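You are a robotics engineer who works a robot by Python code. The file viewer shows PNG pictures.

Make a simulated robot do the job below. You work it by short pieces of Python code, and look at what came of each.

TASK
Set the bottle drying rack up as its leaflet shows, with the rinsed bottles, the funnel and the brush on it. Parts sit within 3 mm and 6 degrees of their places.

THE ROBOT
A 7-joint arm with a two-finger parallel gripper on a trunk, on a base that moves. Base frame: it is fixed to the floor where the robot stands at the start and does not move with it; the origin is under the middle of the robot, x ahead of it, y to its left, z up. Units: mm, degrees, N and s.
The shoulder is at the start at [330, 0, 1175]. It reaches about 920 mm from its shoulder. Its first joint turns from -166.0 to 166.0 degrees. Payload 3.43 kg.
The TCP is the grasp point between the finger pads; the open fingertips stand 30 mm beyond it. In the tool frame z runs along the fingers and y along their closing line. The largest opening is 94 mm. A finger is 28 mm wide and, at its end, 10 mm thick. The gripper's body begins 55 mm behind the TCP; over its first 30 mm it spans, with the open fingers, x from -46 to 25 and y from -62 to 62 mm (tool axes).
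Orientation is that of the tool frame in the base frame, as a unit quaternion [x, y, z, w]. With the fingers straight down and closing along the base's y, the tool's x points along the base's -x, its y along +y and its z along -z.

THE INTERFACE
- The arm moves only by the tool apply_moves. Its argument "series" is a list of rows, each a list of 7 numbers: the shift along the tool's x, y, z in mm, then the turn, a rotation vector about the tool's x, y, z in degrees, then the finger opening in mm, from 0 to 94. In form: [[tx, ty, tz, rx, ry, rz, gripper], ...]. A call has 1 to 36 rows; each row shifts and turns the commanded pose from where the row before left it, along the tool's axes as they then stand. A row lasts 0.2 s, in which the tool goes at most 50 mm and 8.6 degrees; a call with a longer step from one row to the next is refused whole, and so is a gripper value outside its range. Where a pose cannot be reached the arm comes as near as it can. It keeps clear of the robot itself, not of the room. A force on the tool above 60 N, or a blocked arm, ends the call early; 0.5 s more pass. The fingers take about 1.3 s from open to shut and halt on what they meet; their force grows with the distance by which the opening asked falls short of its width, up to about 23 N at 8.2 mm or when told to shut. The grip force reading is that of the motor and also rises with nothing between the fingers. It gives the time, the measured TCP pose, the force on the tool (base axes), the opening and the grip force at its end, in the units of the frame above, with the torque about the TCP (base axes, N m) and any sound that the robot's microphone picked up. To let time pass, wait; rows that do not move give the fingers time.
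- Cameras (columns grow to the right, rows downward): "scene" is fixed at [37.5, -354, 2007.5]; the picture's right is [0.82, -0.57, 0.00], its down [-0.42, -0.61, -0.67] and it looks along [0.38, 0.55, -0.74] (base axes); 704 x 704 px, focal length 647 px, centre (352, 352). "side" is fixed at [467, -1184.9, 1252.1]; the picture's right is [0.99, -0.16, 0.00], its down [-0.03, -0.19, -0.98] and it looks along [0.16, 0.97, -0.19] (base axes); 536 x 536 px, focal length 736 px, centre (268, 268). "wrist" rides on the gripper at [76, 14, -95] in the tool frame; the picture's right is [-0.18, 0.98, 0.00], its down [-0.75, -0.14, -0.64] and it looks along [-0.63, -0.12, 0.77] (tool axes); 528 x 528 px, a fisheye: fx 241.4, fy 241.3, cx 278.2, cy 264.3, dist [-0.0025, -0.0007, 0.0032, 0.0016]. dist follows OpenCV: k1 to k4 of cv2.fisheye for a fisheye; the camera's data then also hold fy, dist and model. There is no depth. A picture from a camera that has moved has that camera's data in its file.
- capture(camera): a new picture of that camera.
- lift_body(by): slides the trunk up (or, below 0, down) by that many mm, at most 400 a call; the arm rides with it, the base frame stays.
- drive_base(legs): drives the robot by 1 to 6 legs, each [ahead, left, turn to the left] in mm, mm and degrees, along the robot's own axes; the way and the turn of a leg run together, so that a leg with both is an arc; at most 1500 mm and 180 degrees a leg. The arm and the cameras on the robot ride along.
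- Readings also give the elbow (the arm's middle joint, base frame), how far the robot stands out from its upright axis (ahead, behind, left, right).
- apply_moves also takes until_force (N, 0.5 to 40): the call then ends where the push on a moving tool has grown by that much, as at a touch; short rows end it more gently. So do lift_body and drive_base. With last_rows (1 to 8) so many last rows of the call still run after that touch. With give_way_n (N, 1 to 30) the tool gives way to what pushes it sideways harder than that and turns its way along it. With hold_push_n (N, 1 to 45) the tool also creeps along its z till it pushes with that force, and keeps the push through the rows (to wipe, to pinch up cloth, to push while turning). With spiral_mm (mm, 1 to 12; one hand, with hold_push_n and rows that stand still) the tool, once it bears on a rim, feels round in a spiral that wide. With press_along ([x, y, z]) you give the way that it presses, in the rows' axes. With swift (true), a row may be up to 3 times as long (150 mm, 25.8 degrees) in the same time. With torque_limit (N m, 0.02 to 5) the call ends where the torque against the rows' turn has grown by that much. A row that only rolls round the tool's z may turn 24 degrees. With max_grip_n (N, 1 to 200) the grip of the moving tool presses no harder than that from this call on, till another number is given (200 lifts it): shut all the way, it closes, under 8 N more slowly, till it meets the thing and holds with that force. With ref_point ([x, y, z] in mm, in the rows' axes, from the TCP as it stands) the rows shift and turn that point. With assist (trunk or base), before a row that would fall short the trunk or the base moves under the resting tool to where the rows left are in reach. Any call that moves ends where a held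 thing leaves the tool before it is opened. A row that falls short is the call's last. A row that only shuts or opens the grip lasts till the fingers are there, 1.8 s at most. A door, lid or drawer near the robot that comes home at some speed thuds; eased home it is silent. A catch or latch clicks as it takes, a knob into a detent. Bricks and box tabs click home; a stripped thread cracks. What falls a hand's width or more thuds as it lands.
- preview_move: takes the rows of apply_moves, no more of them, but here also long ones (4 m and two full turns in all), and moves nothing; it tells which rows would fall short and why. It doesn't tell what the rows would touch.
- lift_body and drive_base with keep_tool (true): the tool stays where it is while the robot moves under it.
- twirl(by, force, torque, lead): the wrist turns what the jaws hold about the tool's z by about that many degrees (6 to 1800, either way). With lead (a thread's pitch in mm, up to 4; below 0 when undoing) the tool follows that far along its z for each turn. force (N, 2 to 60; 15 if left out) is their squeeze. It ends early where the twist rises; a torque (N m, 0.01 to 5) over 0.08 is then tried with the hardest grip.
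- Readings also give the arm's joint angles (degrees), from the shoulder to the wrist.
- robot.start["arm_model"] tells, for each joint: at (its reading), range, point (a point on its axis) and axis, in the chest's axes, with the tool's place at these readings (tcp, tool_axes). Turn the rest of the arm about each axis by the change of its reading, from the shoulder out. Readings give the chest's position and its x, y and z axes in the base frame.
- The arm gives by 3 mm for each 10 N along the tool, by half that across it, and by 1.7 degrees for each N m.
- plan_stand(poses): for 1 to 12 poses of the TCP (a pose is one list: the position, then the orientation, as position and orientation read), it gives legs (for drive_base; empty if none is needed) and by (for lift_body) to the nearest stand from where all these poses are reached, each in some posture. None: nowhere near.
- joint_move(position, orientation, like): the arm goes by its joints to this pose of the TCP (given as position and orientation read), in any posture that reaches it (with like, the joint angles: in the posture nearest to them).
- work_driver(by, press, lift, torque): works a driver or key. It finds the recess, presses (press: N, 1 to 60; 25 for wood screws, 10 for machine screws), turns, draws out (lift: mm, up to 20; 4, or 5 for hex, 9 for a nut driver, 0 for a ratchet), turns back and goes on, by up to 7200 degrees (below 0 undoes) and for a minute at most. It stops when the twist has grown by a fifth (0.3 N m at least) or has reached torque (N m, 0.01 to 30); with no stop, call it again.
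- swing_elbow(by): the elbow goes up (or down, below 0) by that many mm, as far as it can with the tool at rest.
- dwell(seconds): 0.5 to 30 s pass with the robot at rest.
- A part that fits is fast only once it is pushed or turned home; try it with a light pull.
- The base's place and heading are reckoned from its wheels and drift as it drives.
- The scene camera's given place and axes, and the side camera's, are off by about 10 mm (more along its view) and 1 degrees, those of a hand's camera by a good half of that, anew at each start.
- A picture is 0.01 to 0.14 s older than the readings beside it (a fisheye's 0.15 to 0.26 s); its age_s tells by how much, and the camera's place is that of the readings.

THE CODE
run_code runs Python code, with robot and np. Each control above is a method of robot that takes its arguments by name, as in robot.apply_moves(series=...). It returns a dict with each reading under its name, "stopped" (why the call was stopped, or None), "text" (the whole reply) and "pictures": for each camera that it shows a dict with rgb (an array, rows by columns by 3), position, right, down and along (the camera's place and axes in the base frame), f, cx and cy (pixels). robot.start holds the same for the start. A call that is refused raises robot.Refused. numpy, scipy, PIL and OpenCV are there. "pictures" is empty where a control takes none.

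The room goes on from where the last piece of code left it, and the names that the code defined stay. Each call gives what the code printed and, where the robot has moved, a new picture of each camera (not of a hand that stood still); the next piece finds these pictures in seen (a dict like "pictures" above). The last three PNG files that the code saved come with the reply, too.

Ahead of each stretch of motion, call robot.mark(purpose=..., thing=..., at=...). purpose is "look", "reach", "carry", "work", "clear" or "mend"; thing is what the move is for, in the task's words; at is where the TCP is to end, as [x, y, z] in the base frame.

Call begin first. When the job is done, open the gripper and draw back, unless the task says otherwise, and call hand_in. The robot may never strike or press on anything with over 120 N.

Request:
begin()

```text
The code runs in /workdir/runs/start0.
time_s: 0.0
position: [576.1, 312.7, 1088.7]
orientation: [0.0, 1.0, 0.0, 0.001]
ft_force: [-0.4, 0.1, 0.1]
wrist_torque: [0.0, -0.02, 0.01]
width: 93.9
finger_force: 0.1
joint angles: [2.2, 92.4, -72.6, 109.1, -81.8, 105.6, -71.6]
elbow: [699.9, 18.7, 1201.8]
trunk travel left (down, up): [-370.0, 240.0]
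robot x, y, heading: [3.1, -1.4, -0.2]
stands out: [767.0, 450.0, 379.0, 290.0]
chest position: [330.6, -0.2, 1173.9]
chest axes: [[1.0, 0.0, -0.0002], [0.0, 1.0, -0.0001], [0.0002, 0.0001, 1.0]]
at 0 s; pictures: scene, wrist, side
```

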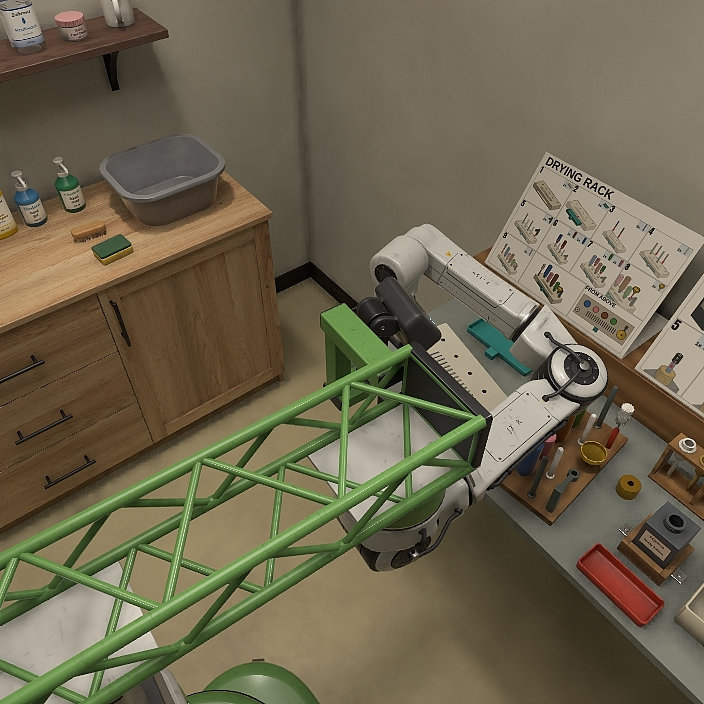

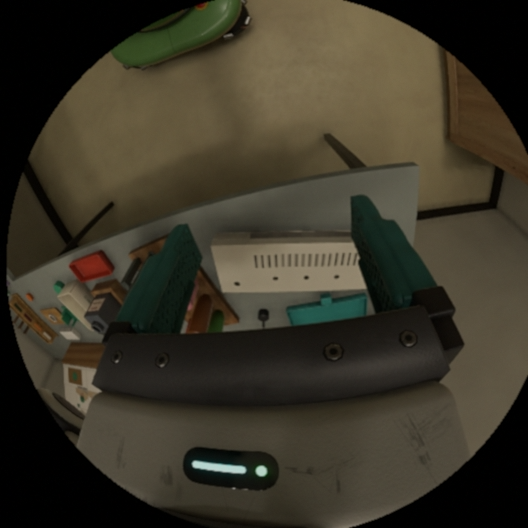

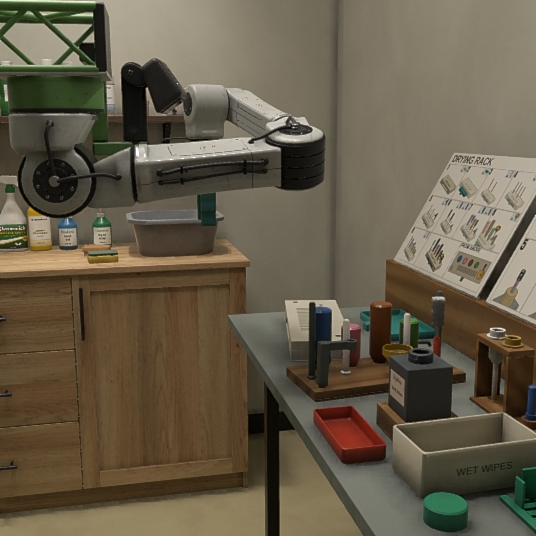

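```python
from PIL import Image
import cv2
print(robot.start.keys())
for k,v in robot.start.items():
    if k!='pictures': print(k,v)
P=robot.start['pictures']
for c in P:
    print(c,{k:v for k,v in P[c].items() if k!='rgb'})
def crop(pic,box,s,name):
    im=Image.fromarray(pic['rgb'] if isinstance(pic,dict) else pic).crop(box)
    im=im.resize((int(im.width*s),int(im.height*s)),Image.LANCZOS); im.save(name)
crop(P['scene'],(470,140,704,374),5,'a.png')
crop(P['scene'],(400,300,704,640),4,'b.png')
crop(P['side'],(260,270,536,470),5,'c.png')
```

```text
dict_keys(['stopped', 'text', 'time_s', 'position', 'orientation', 'ft_force', 'wrist_torque', 'width', 'finger_force', 'joint angles', 'elbow', 'trunk travel left (down, up)', 'robot x, y, heading', 'stands out', 'chest position', 'chest axes', 'pictures', 'arm_model'])
stopped None
text time_s: 0.0
position: [576.1, 312.7, 1088.7]
orientation: [0.0, 1.0, 0.0, 0.001]
ft_force: [-0.4, 0.1, 0.1]
wrist_torque: [0.0, -0.02, 0.01]
width: 93.9
finger_force: 0.1
joint angles: [2.2, 92.4, -72.6, 109.1, -81.8, 105.6, -71.6]
elbow: [699.9, 18.7, 1201.8]
trunk travel left (down, up): [-370.0, 240.0]
robot x, y, heading: [3.1, -1.4, -0.2]
stands out: [767.0, 450.0, 379.0, 290.0]
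chest position: [330.6, -0.2, 1173.9]
chest axes: [[1.0, 0.0, -0.0002], [0.0, 1.0, -0.0001], [0.0002, 0.0001, 1.0]]
time_s 0.0
position [576.1, 312.7, 1088.7]
orientation [0.0, 1.0, 0.0, 0.001]
ft_force [-0.4, 0.1, 0.1]
wrist_torque [0.0, -0.02, 0.01]
width 93.9
finger_force 0.1
joint angles [2.2, 92.4, -72.6, 109.1, -81.8, 105.6, -71.6]
elbow [699.9, 18.7, 1201.8]
trunk travel left (down, up) [-370.0, 240.0]
robot x, y, heading [3.1, -1.4, -0.2]
stands out [767.0, 450.0, 379.0, 290.0]
chest position [330.6, -0.2, 1173.9]
chest axes [[1.0, 0.0, -0.0002], [0.0, 1.0, -0.0001], [0.0002, 0.0001, 1.0]]
arm_model {'at': [2.23, 92.36, -72.57, 109.15, -81.81, 105.59, -71.63], 'range': [[-164.0, 164.0], [-66.0, 124.0], [-147.0, 147.0], [2.0, 147.0], [-164.0, 164.0], [-115.0, 115.0], [-172.0, 172.0]], 'point': [[-0.3, -0.1, 100.3], [-0.2, -0.1, 0.3], [110.9, -4.4, 4.9], [371.1, 21.3, 26.8], [374.8, 127.8, 60.3], [245.4, 311.9, 120.6], [245.4, 311.9, 50.6]], 'axis': [[0.0002, 0.0001, -1.0], [-0.0389, -0.9992, -0.0001], [0.9984, -0.0389, 0.0413], [-0.051, -0.2979, 0.9532], [-0.3041, 0.9138, 0.2693], [-0.9488, -0.3157, 0.0], [-0.0002, 0.0006, -1.0]], 'slides': [False, False, False, False, False, False, False], 'tcp': [245.4, 312.0, -84.4], 'tool_axes': [[-1.0, -0.0006, 0.0002], [-0.0006, 1.0, 0.0006], [-0.0002, 0.0006, -1.0]]}
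scene {'position': array([  37.5, -354. , 2007.5]), 'right': array([ 0.8239, -0.5668,  0.    ]), 'down': array([-0.4191, -0.6092, -0.6732]), 'along': array([ 0.3816,  0.5546, -0.7395]), 'f': 647.0, 'cx': 352.0, 'cy': 352.0, 'age_s': 0.037}
wrist {'position': array([ 500.6,  327.6, 1184.5]), 'right': array([ 1.839e-01,  9.829e-01, -2.000e-04]), 'down': array([ 0.7548, -0.141 ,  0.6407]), 'along': array([ 0.6297, -0.118 , -0.7678]), 'f': 241.4, 'cx': 278.2, 'cy': 264.3, 'fy': 241.3, 'dist': array([-0.0025, -0.0007,  0.0032,  0.0016]), 'model': 'fisheye', 'age_s': 0.204}
side {'position': array([  467. , -1184.9,  1252.1]), 'right': array([ 0.987 , -0.1608,  0.    ]), 'down': array([-0.0309, -0.1895, -0.9814]), 'along': array([ 0.1578,  0.9686, -0.192 ]), 'f': 736.3, 'cx': 268.0, 'cy': 268.0, 'age_s': 0.029}
at 0 s; pictures: a.png, b.png, c.png
```

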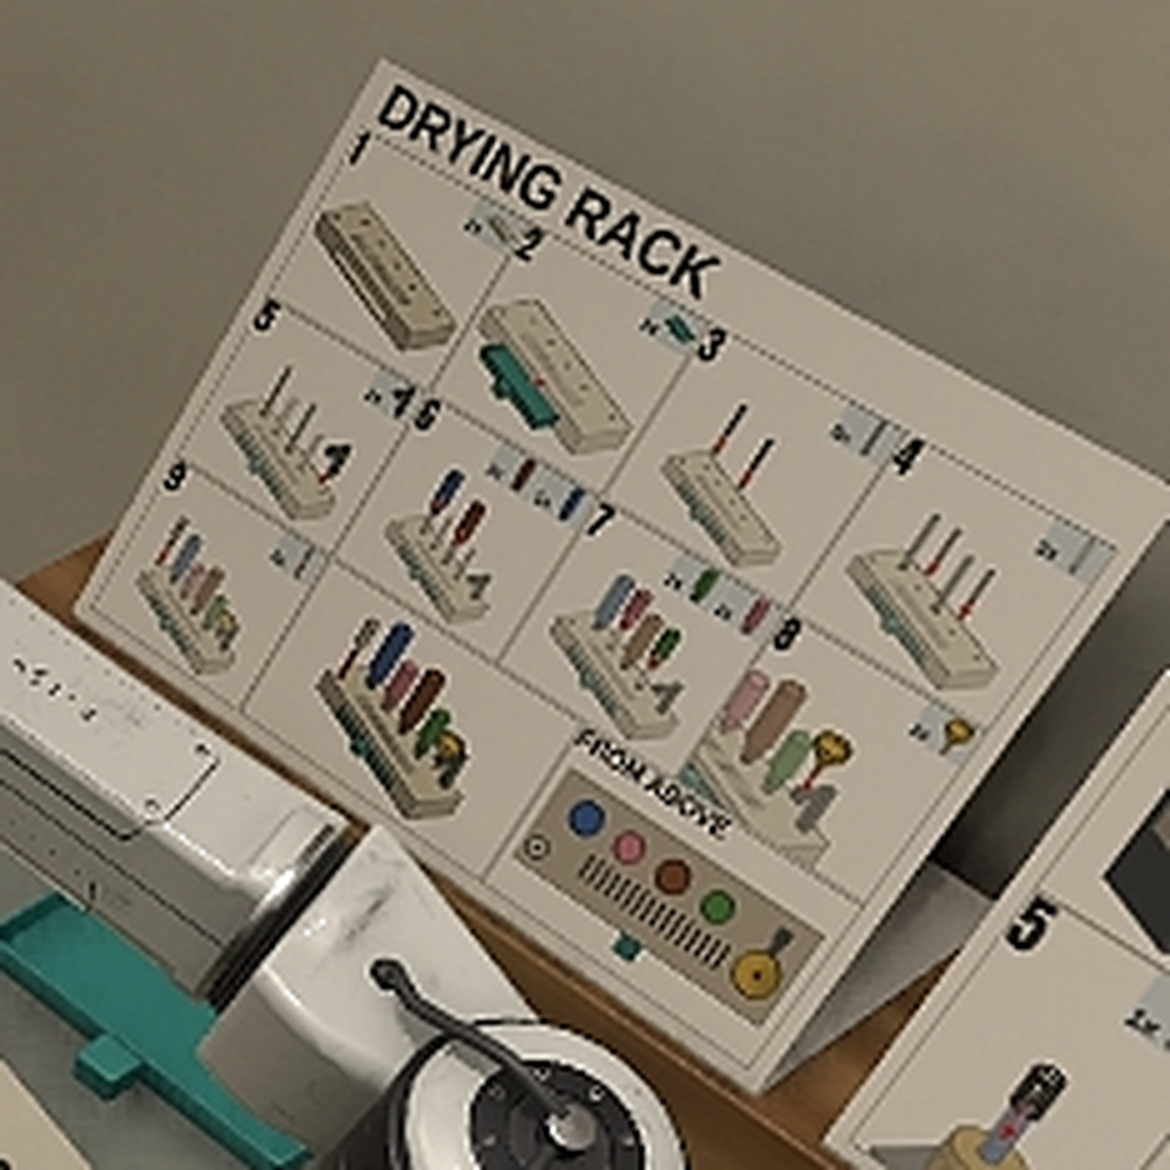

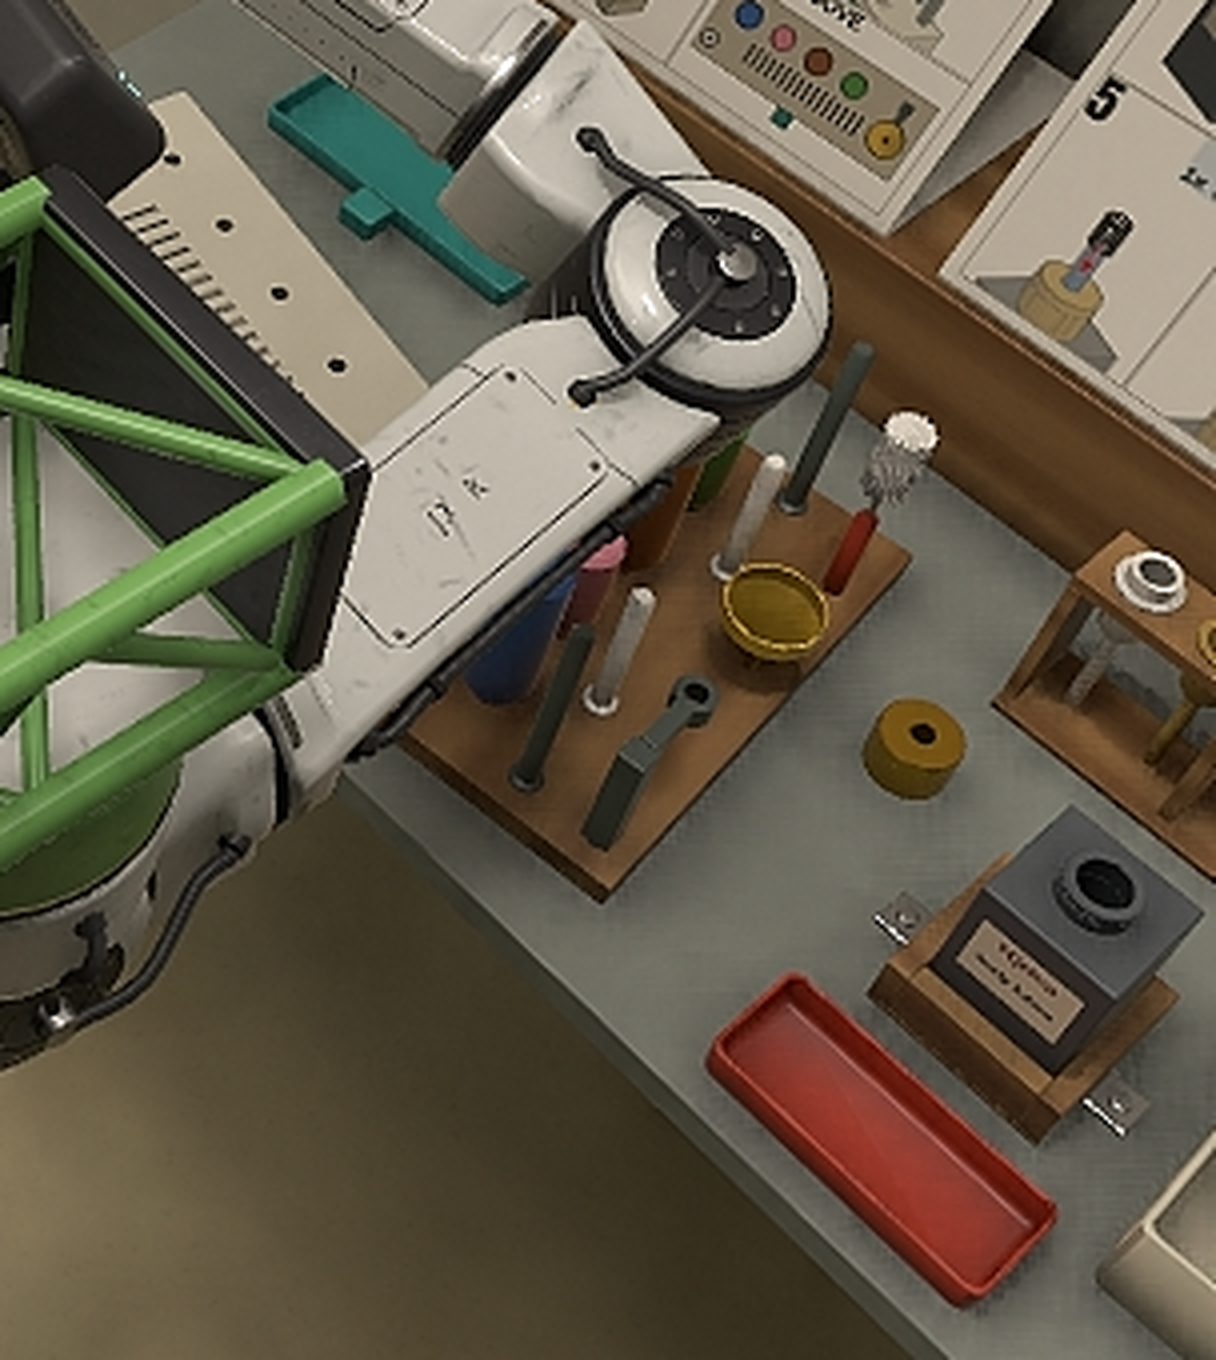

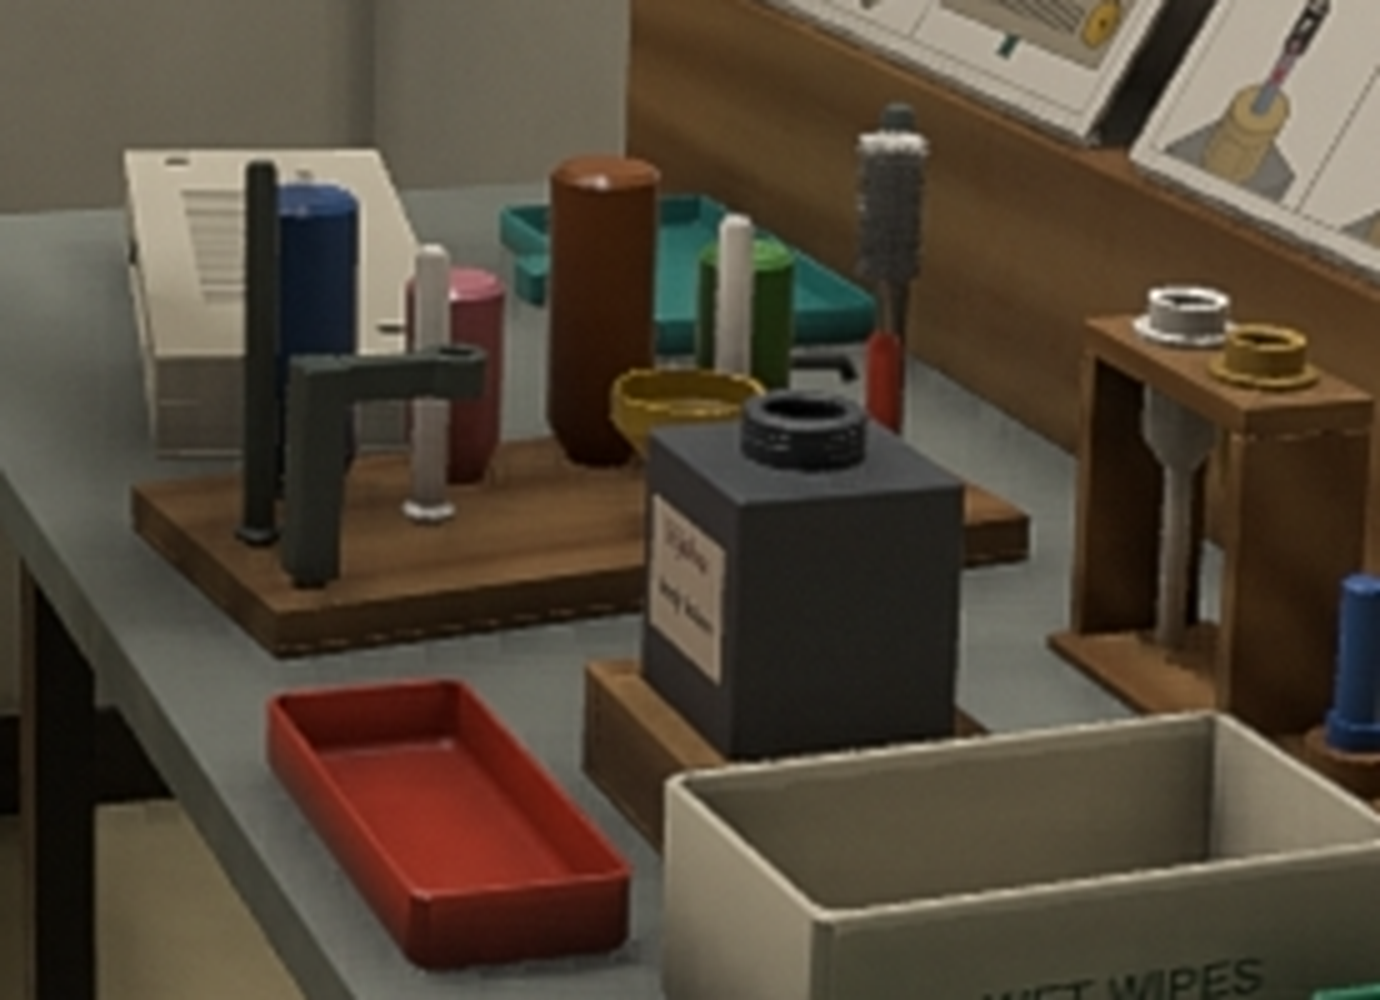

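```python
from scipy.spatial.transform import Rotation as Rot
from scipy.optimize import least_squares
np.set_printoptions(precision=2,suppress=True,linewidth=150)
def cap(cam,n=6):
    ps=[robot.capture(camera=cam)['pictures'][cam] for i in range(n)]
    p=dict(ps[-1]); p['rgb']=np.clip(np.mean([q['rgb'].astype(float) for q in ps],0)+.5,0,255).astype(np.uint8)
    print(cam,'noise',np.std(ps[0]['rgb'].astype(float)-ps[-1]['rgb']))
    return p
S0=cap('scene');D0=cap('side');W0=cap('wrist')
def ray(p,uv):
    u,v=uv
    if p.get('model')=='fisheye':
        x=(u-p['cx'])/p['f']; y=(v-p['cy'])/p['fy']; td=np.hypot(x,y); t=td; k=p['dist']
        for i in range(20): t=td/(1+k[0]*t**2+k[1]*t**4+k[2]*t**6+k[3]*t**8)
        d=np.array([x/td*np.sin(t),y/td*np.sin(t),np.cos(t)])
    else: d=np.array([(u-p['cx'])/p['f'],(v-p['cy'])/p['f'],1])
    d=d[0]*p['right']+d[1]*p['down']+d[2]*p['along']
    return np.array(p['position'],float),d/np.linalg.norm(d)
def proj(p,X):
    X=np.asarray(X,float)-p['position']
    x=X@p['right'];y=X@p['down'];z=X@p['along']
    if p.get('model')=='fisheye':
        r=np.hypot(x,y)+1e-9; t=np.arctan2(r,z);k=p['dist']; td=t*(1+k[0]*t**2+k[1]*t**4+k[2]*t**6+k[3]*t**8)
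        return np.stack([p['cx']+p['f']*td*x/r,p['cy']+p['fy']*td*y/r],-1)
    return np.stack([p['cx']+p['f']*x/z,p['cy']+p['f']*y/z],-1)
def onz(p,uv,z):
    o,d=ray(p,uv); return o+d*(z-o[2])/d[2]
def tri(*obs):
    A=np.zeros((3,3));b=np.zeros(3)
    for p,uv in obs:
        o,d=ray(p,uv);M=np.eye(3)-np.outer(d,d);A+=M;b+=M@o
    X=np.linalg.solve(A,b)
    return X,[np.round(proj(p,X)-uv,1) for p,uv in obs]
src=np.float32([[470+385/5,140+58/5],[708,237],[470+762/5,140+1092/5],[470+75/5,140+610/5]])-.5
H=cv2.getPerspectiveTransform(src,np.float32([[0,0],[1400,0],[1400,1000],[0,1000]]))
Image.fromarray(cv2.warpPerspective(S0['rgb'],H,(1400,1000),flags=cv2.INTER_LANCZOS4)).save('a.png')
crop(W0,(110,150,430,350),4.5,'b.png')
crop(D0,(385,145,536,305),8,'c.png')
```

```text
scene noise 1.088226147171955
side noise 1.1163153088014282
wrist noise 1.204763178612408
at 0 s; pictures: a.png, b.png, c.png
```

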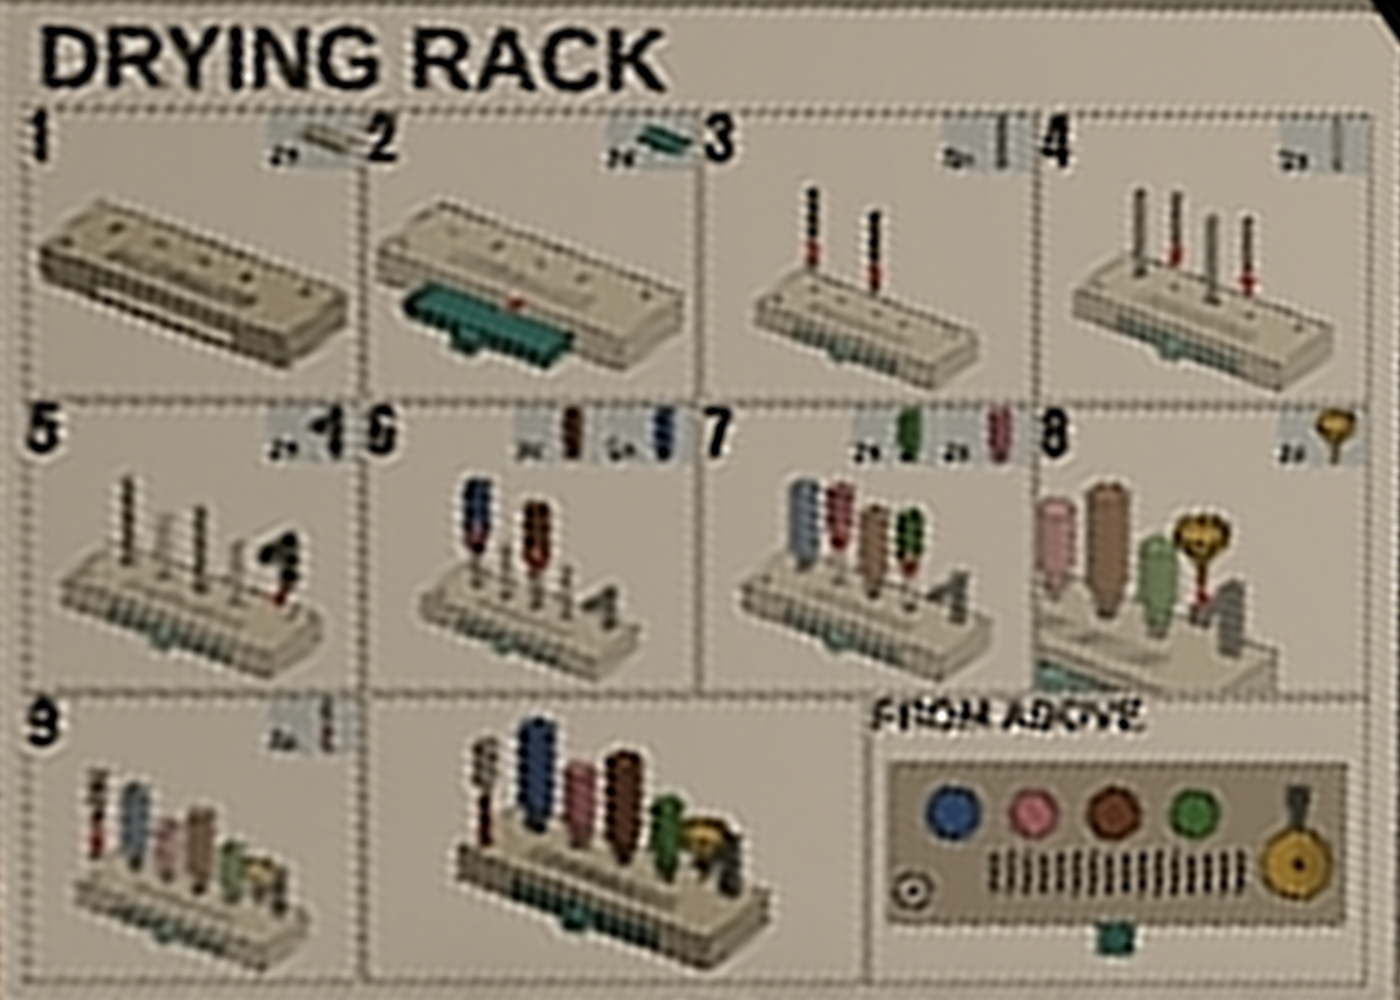

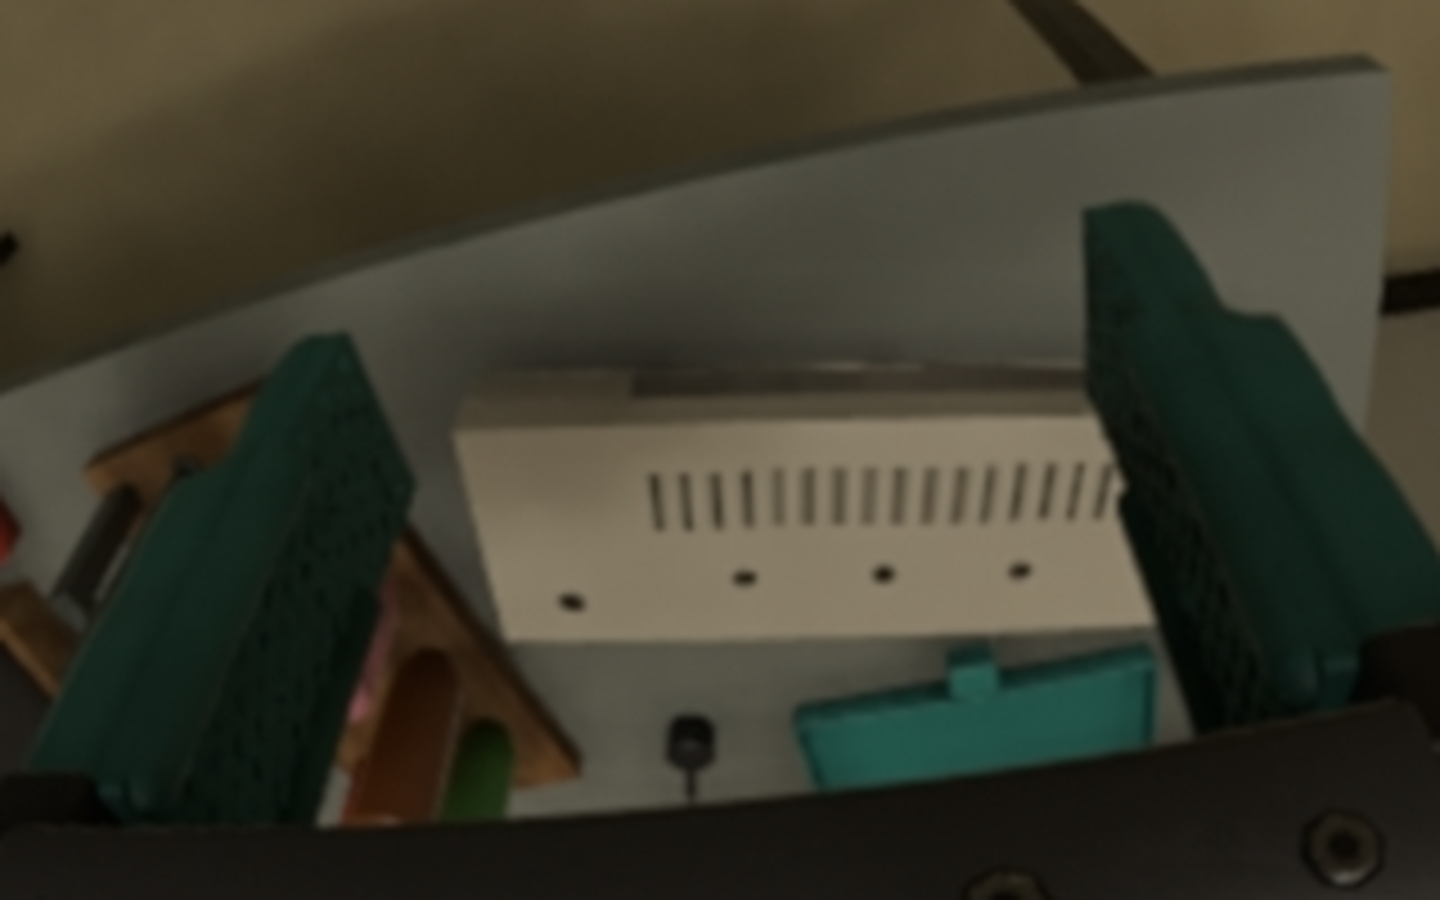

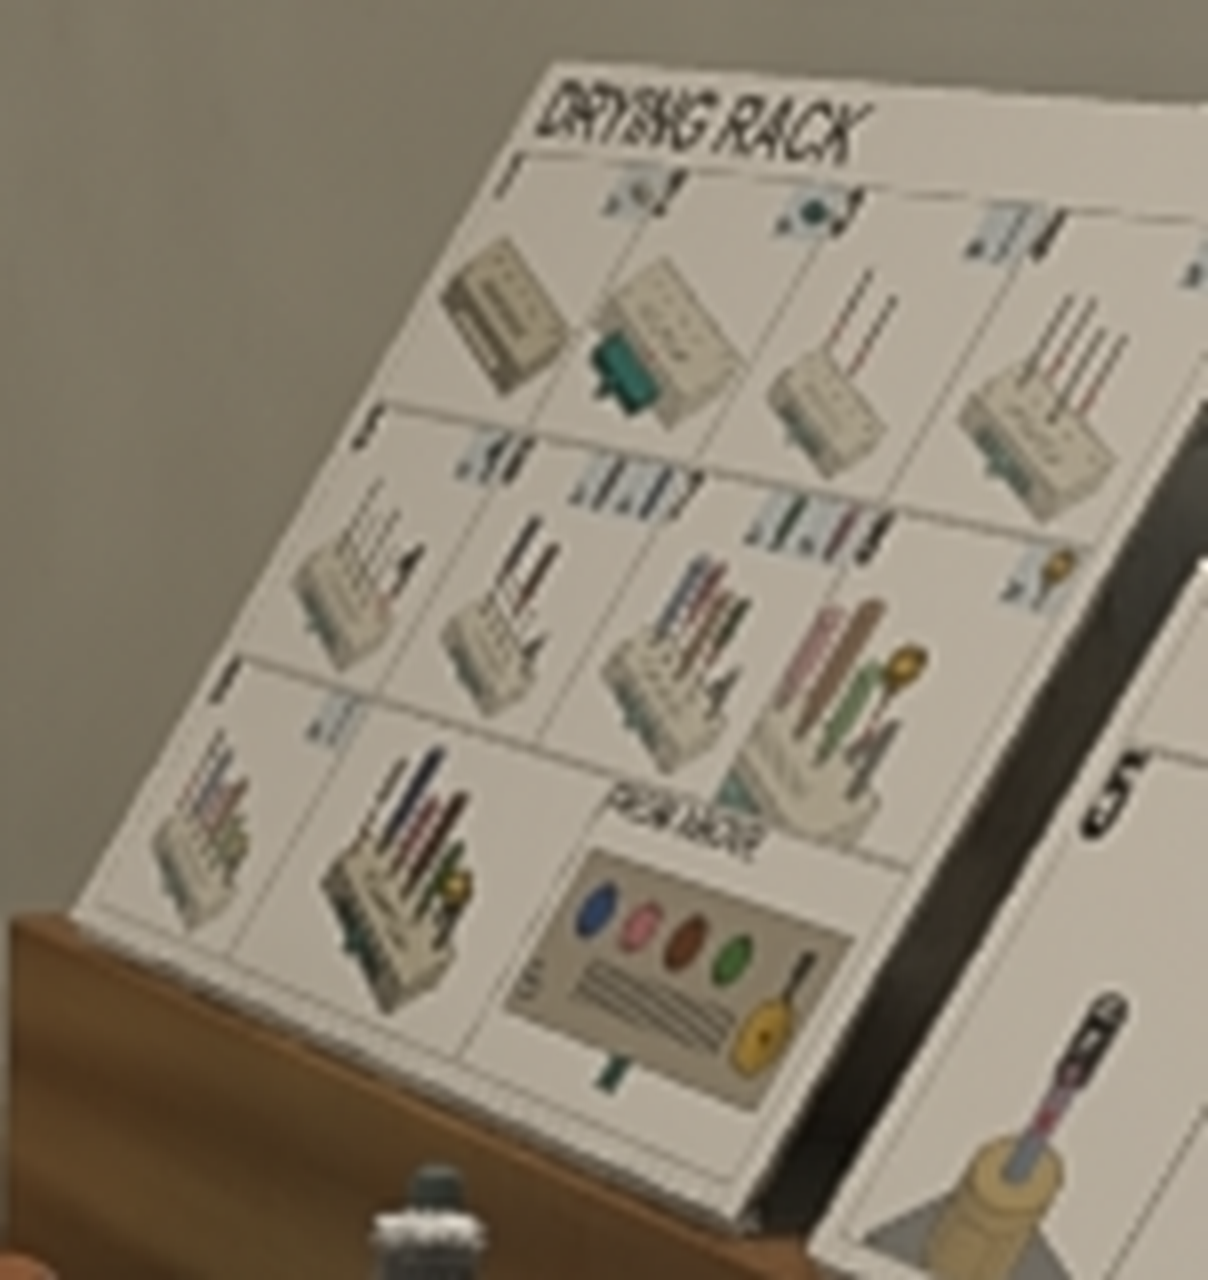

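```python
sc=lambda x,y:(S0,np.array([400+x/4,300+y/4]))
sd=lambda x,y:(D0,np.array([260+x/5,270+y/5]))
wr=lambda x,y:(W0,np.array([110+x/4.5,150+y/4.5]))
obs={
'base_bl':[sc(187,92),sd(378,150)],
'base_fr':[sd(157,355),wr(455,432)],
'base_fr_bot':[sd(157,457),wr(487,373)],
'h1':[sc(172,160),sd(305,174)],
'h2':[sc(224,225),wr(1019,571)],
'h3':[sc(279,293),wr(883,574)],
'h4':[sc(337,365),wr(744,578)],
'ha':[sd(393,328),wr(571,602)],
'board_nr':[sc(604,888),sd(275,615),wr(85,465)],
'board_nr_bot':[sc(602,904),sd(276,657)],
'board_fr':[sc(912,553),sd(1029,517)],
'L1top':[sc(581,630),sd(262,163)],
'L1bot':[sc(526,779),sd(257,535)],
'S1top':[sc(643,595),sd(432,247)],
'S1bot':[sc(601,701),sd(429,511)],
'S2top':[sc(776,461),sd(736,217)],
'L2top':[sc(862,348),sd(898,106)],
'brushtop':[sc(911,431),sd(893,140)],
'ring':[sc(696,692),sd(457,351)],
'funnel':[sc(775,606),sd(688,388)],
'tray_nl':[sc(269,104),sd(501,208),wr(1150,655)],
}
for k,o in obs.items(): print(k,*tri(*o))
crop(S0,(420,305,560,405),9,'a.png')
crop(D0,(275,290,385,400),11,'b.png')
crop(D0,(350,285,470,395),11,'c.png')
```

```text
base_bl [896.87 467.05 841.06] [array([ 0.6, -0.5]), array([-0.7,  0.5])]
base_fr [727.48 161.22 836.89] [array([-2.4,  1.6]), array([0.5, 3. ])]
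base_fr_bot [728.1  166.15 793.95] [array([-2.7,  1.6]), array([0.5, 3. ])]
h1 [851.49 427.04 840.7 ] [array([ 0.8, -0.7]), array([-0.9,  0.6])]
h2 [861.08 385.83 812.19] [array([ 0.3, -0.7]), array([-0.5, -0.7])]
h3 [848.78 321.8  815.41] [array([ 0.2, -0.3]), array([-0.2, -0.3])]
h4 [837.15 258.39 818.38] [array([ 0.1, -0.1]), array([-0. , -0.1])]
ha [827.6  180.66 837.08] [array([-1.8,  1.7]), array([0.3, 2.4])]
board_nr [724.   -61.31 809.49] [array([-1.6, -1.9]), array([-2.7,  4.5]), array([-1. ,  3.6])]
board_nr_bot [723.74 -70.08 804.08] [array([ 1.4, -1.3]), array([-1.9,  1.2])]
board_fr [1007.57  -22.68  821.32] [array([ 0.4, -0.3]), array([-0.5,  0.4])]
L1top [734.48   1.17 953.57] [array([ 1. , -0.8]), array([-1.2,  0.8])]
L1bot [732.5   -2.56 822.11] [array([ 1.2, -1.1]), array([-1.7,  1. ])]
S1top [797.27   9.67 919.36] [array([ 0.8, -0.6]), array([-1. ,  0.6])]
S1bot [796.84   7.6  823.96] [array([ 1.1, -0.9]), array([-1.4,  0.9])]
S2top [914.38  28.   920.9 ] [array([ 0.5, -0.3]), array([-0.5,  0.4])]
L2top [978.71  39.87 956.68] [array([ 0.2, -0.1]), array([-0.2,  0.2])]
brushtop [956.17 -10.72 956.8 ] [array([ 0.3, -0.2]), array([-0.3,  0.2])]
ring [793.1  -37.56 895.89] [array([ 1. , -0.8]), array([-1.2,  0.8])]
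funnel [881.3  -18.58 872.95] [array([ 0.9, -0.6]), array([-1. ,  0.7])]
tray_nl [954.21 456.4  808.21] [array([-1.7, -1.1]), array([-1. ,  2.4]), array([-1.2,  2.8])]
at 0 s; pictures: a.png, b.png, c.png
```

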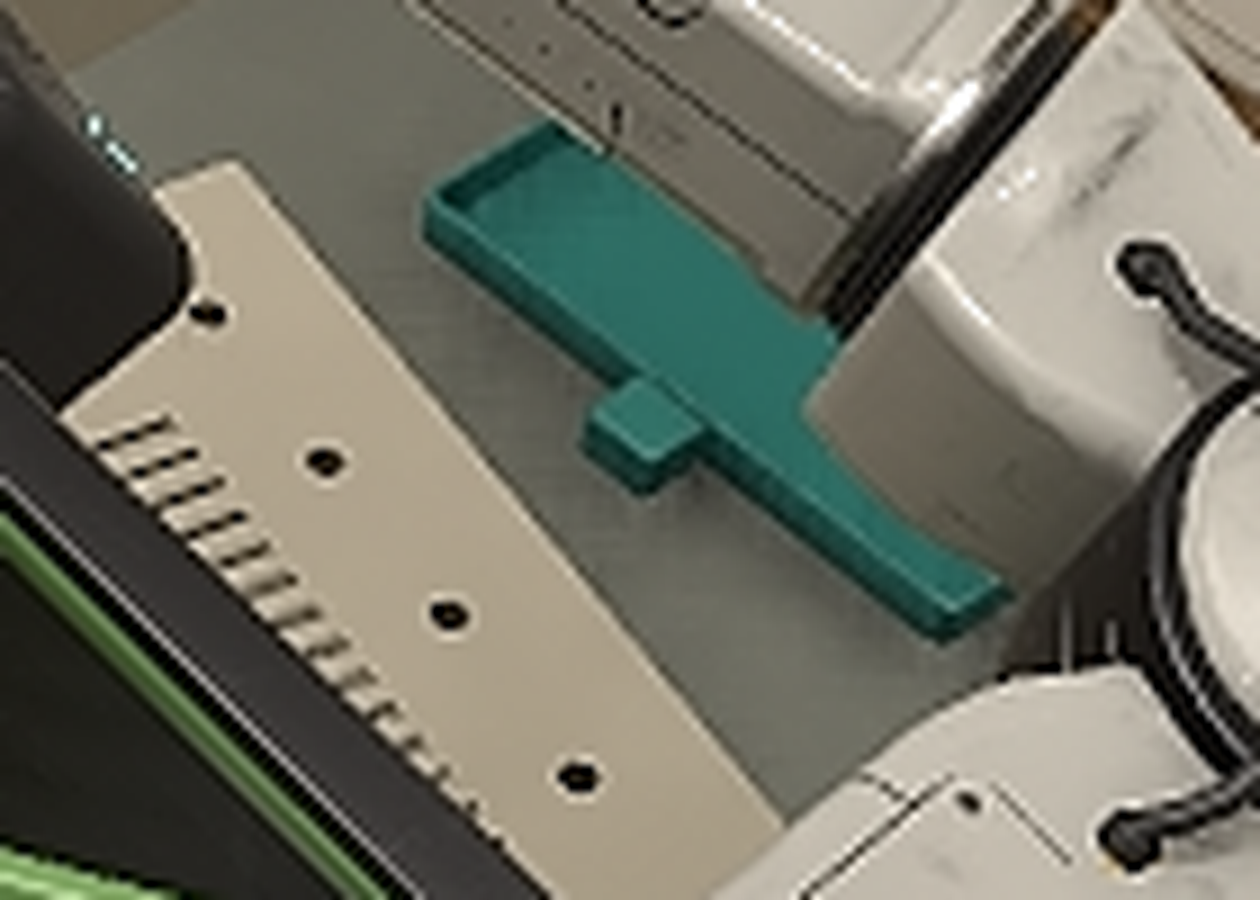

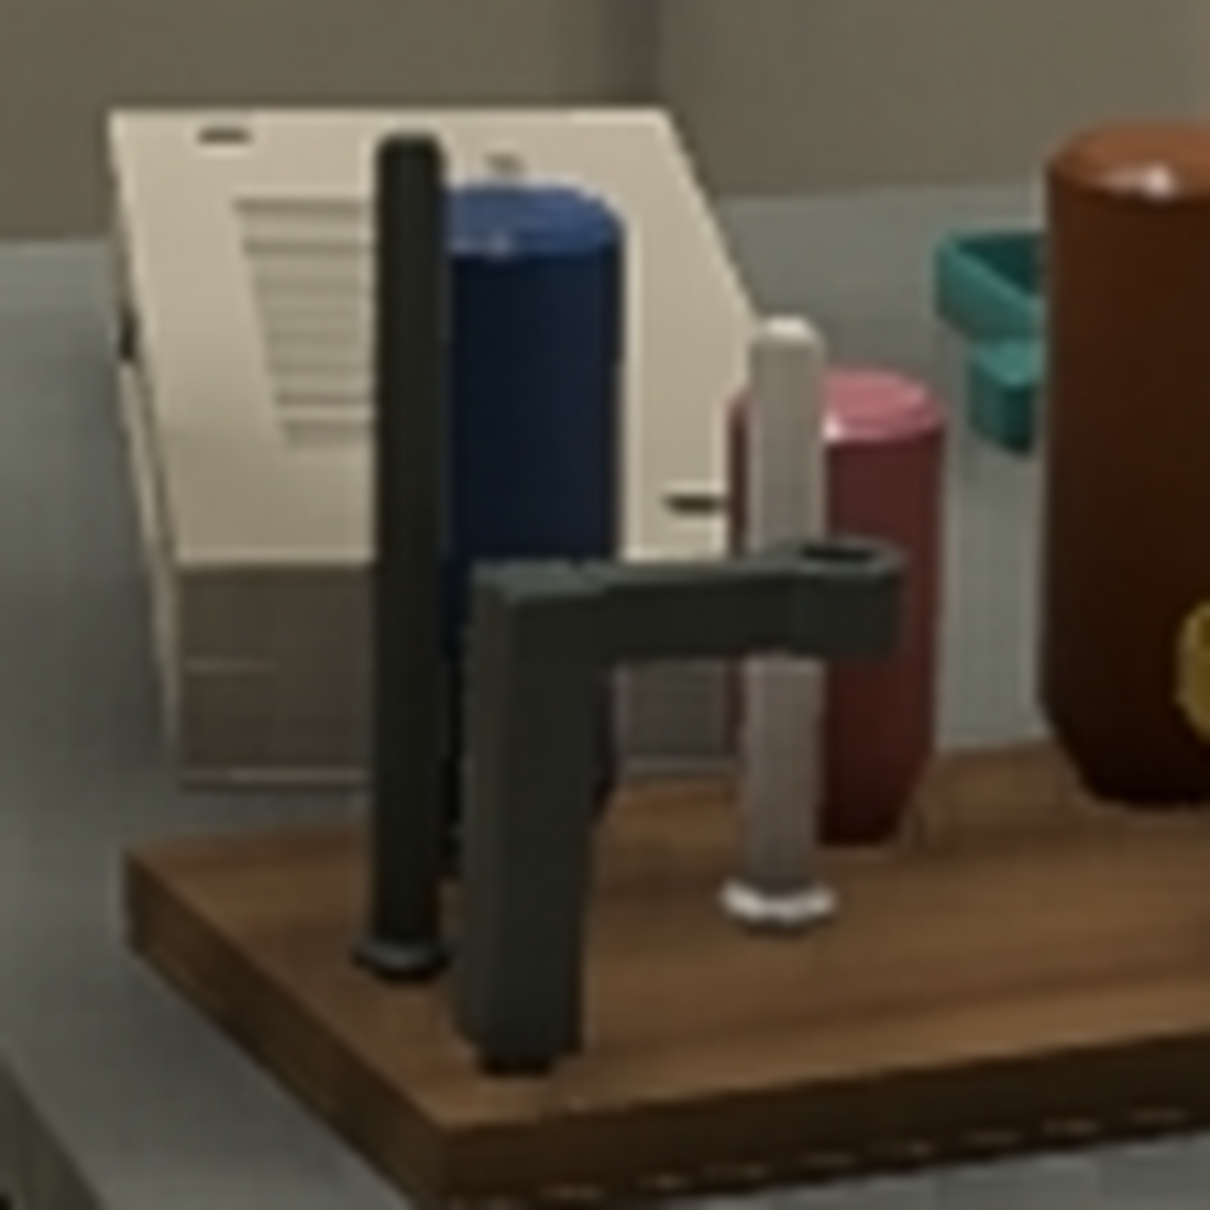

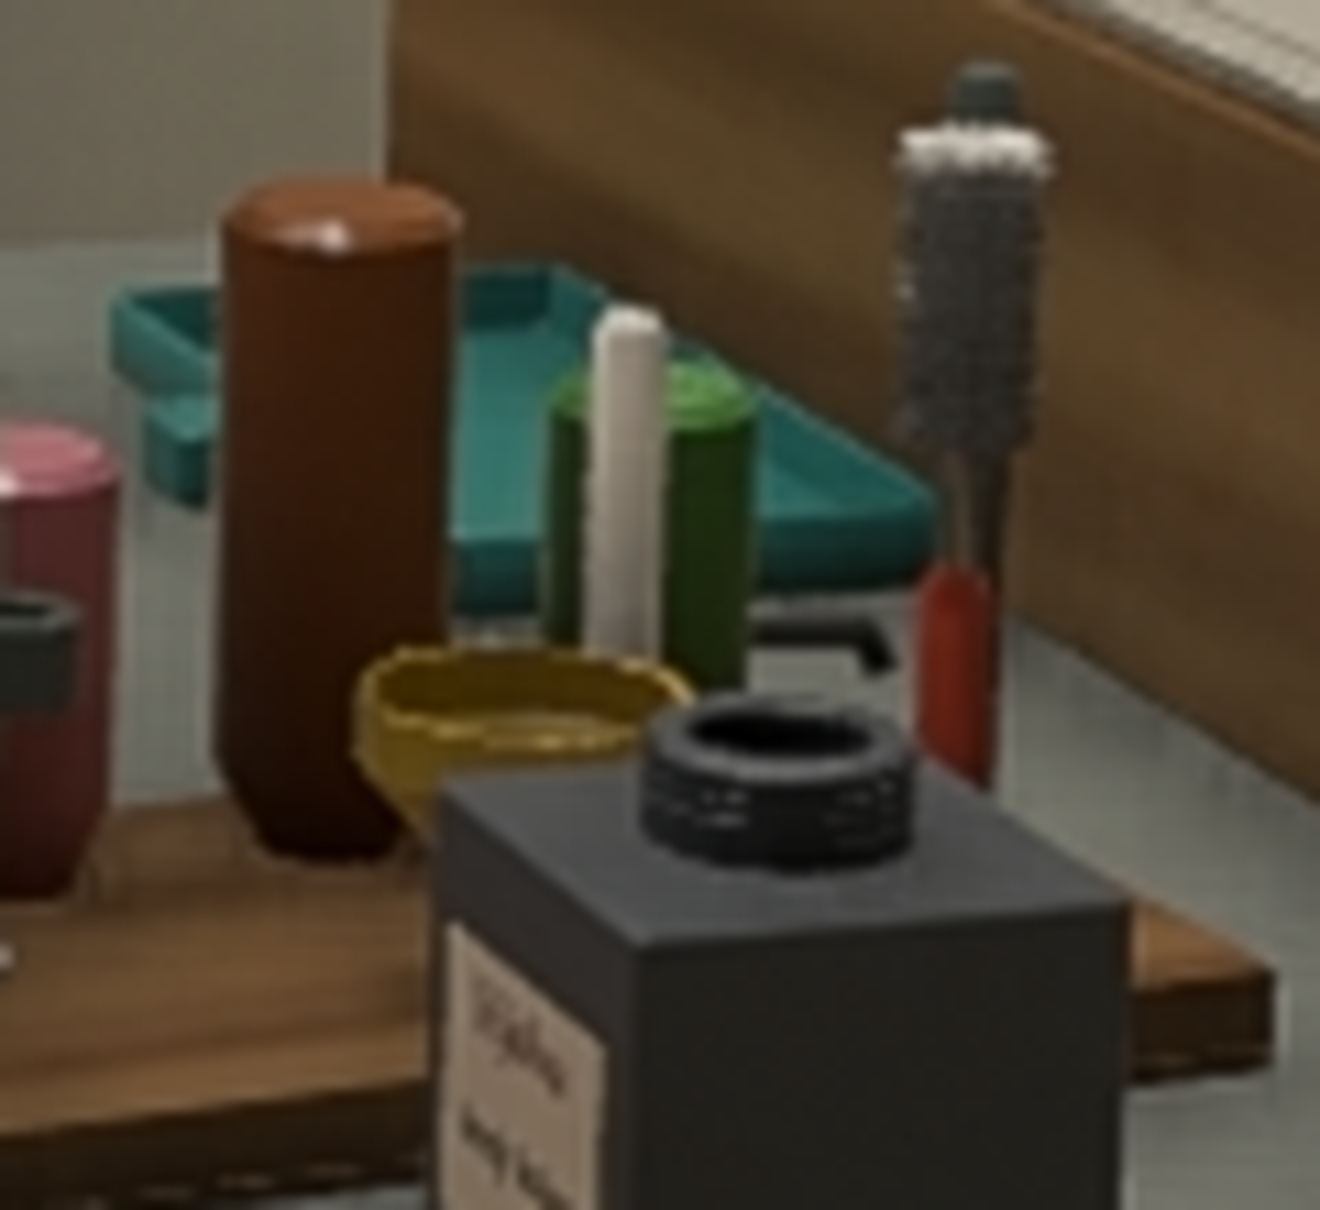

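```python
AM=robot.start['arm_model']
def fk(q,chest):
    T=np.eye(4); pts=[]
    for i in range(7):
        a=np.array(AM['axis'][i]);a/=np.linalg.norm(a);p=np.array(AM['point'][i])
        pts.append(T[:3,:3]@p+T[:3,3]+chest)
        R=Rot.from_rotvec(a*np.radians(q[i]-AM['at'][i])).as_matrix()
        M=np.eye(4);M[:3,:3]=R;M[:3,3]=p-R@p;T=T@M
    return T[:3,:3]@np.array(AM['tcp'])+T[:3,3]+chest,T[:3,:3]@np.array(AM['tool_axes']).T,np.array(pts)
def Ryaw(yaw,pitch=0):
    return Rot.from_euler('z',yaw,degrees=True)*Rot.from_quat([0,1,0,0])*Rot.from_euler('y',pitch,degrees=True)
def pose(p,yaw): return list(map(float,p))+list(map(float,Ryaw(yaw).as_quat()))
poses=[pose((940,360,830),0),pose((635,347,830),-10),pose((733,0,930),0),pose((980,40,930),0),pose((850,427,1100),-100),pose((956,-10,880),0),pose((790,470,900),0),pose((740,-45,890),-80),pose((825,180,900),80)]
print(robot.plan_stand(poses=poses))
crop(D0,(100,40,340,240),5,'a.png')
crop(D0,(185,185,235,235),16,'b.png')
crop(W0,(0,0,528,528),2.5,'c.png')
for uv in [(250,25),(130,68),(112,50)]: print(onz(W0,uv,100),onz(W0,uv,250))
for uv in [(417,165),(200,208),(20,277)]: print(onz(W0,uv,798))
```

```text
{'stopped': None, 'text': 'legs: [[150.0, 75.0, 0.0]]\nby: 0.0', 'legs': [[150.0, 75.0, 0.0]], 'by': 0.0, 'pictures': {}}
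[151.86 278.56 100.  ] [200.1  285.34 250.  ]
[ 144.24 -280.09  100.  ] [ 193.53 -196.04  250.  ]
[   5.29 -347.66  100.  ] [  73.8  -254.26  250.  ]
[636.35 553.77 798.  ]
[659.47 152.32 798.  ]
[ 698.55 -712.45  798.  ]
at 0 s; pictures: scene, wrist, side, a.png, b.png, c.png
```

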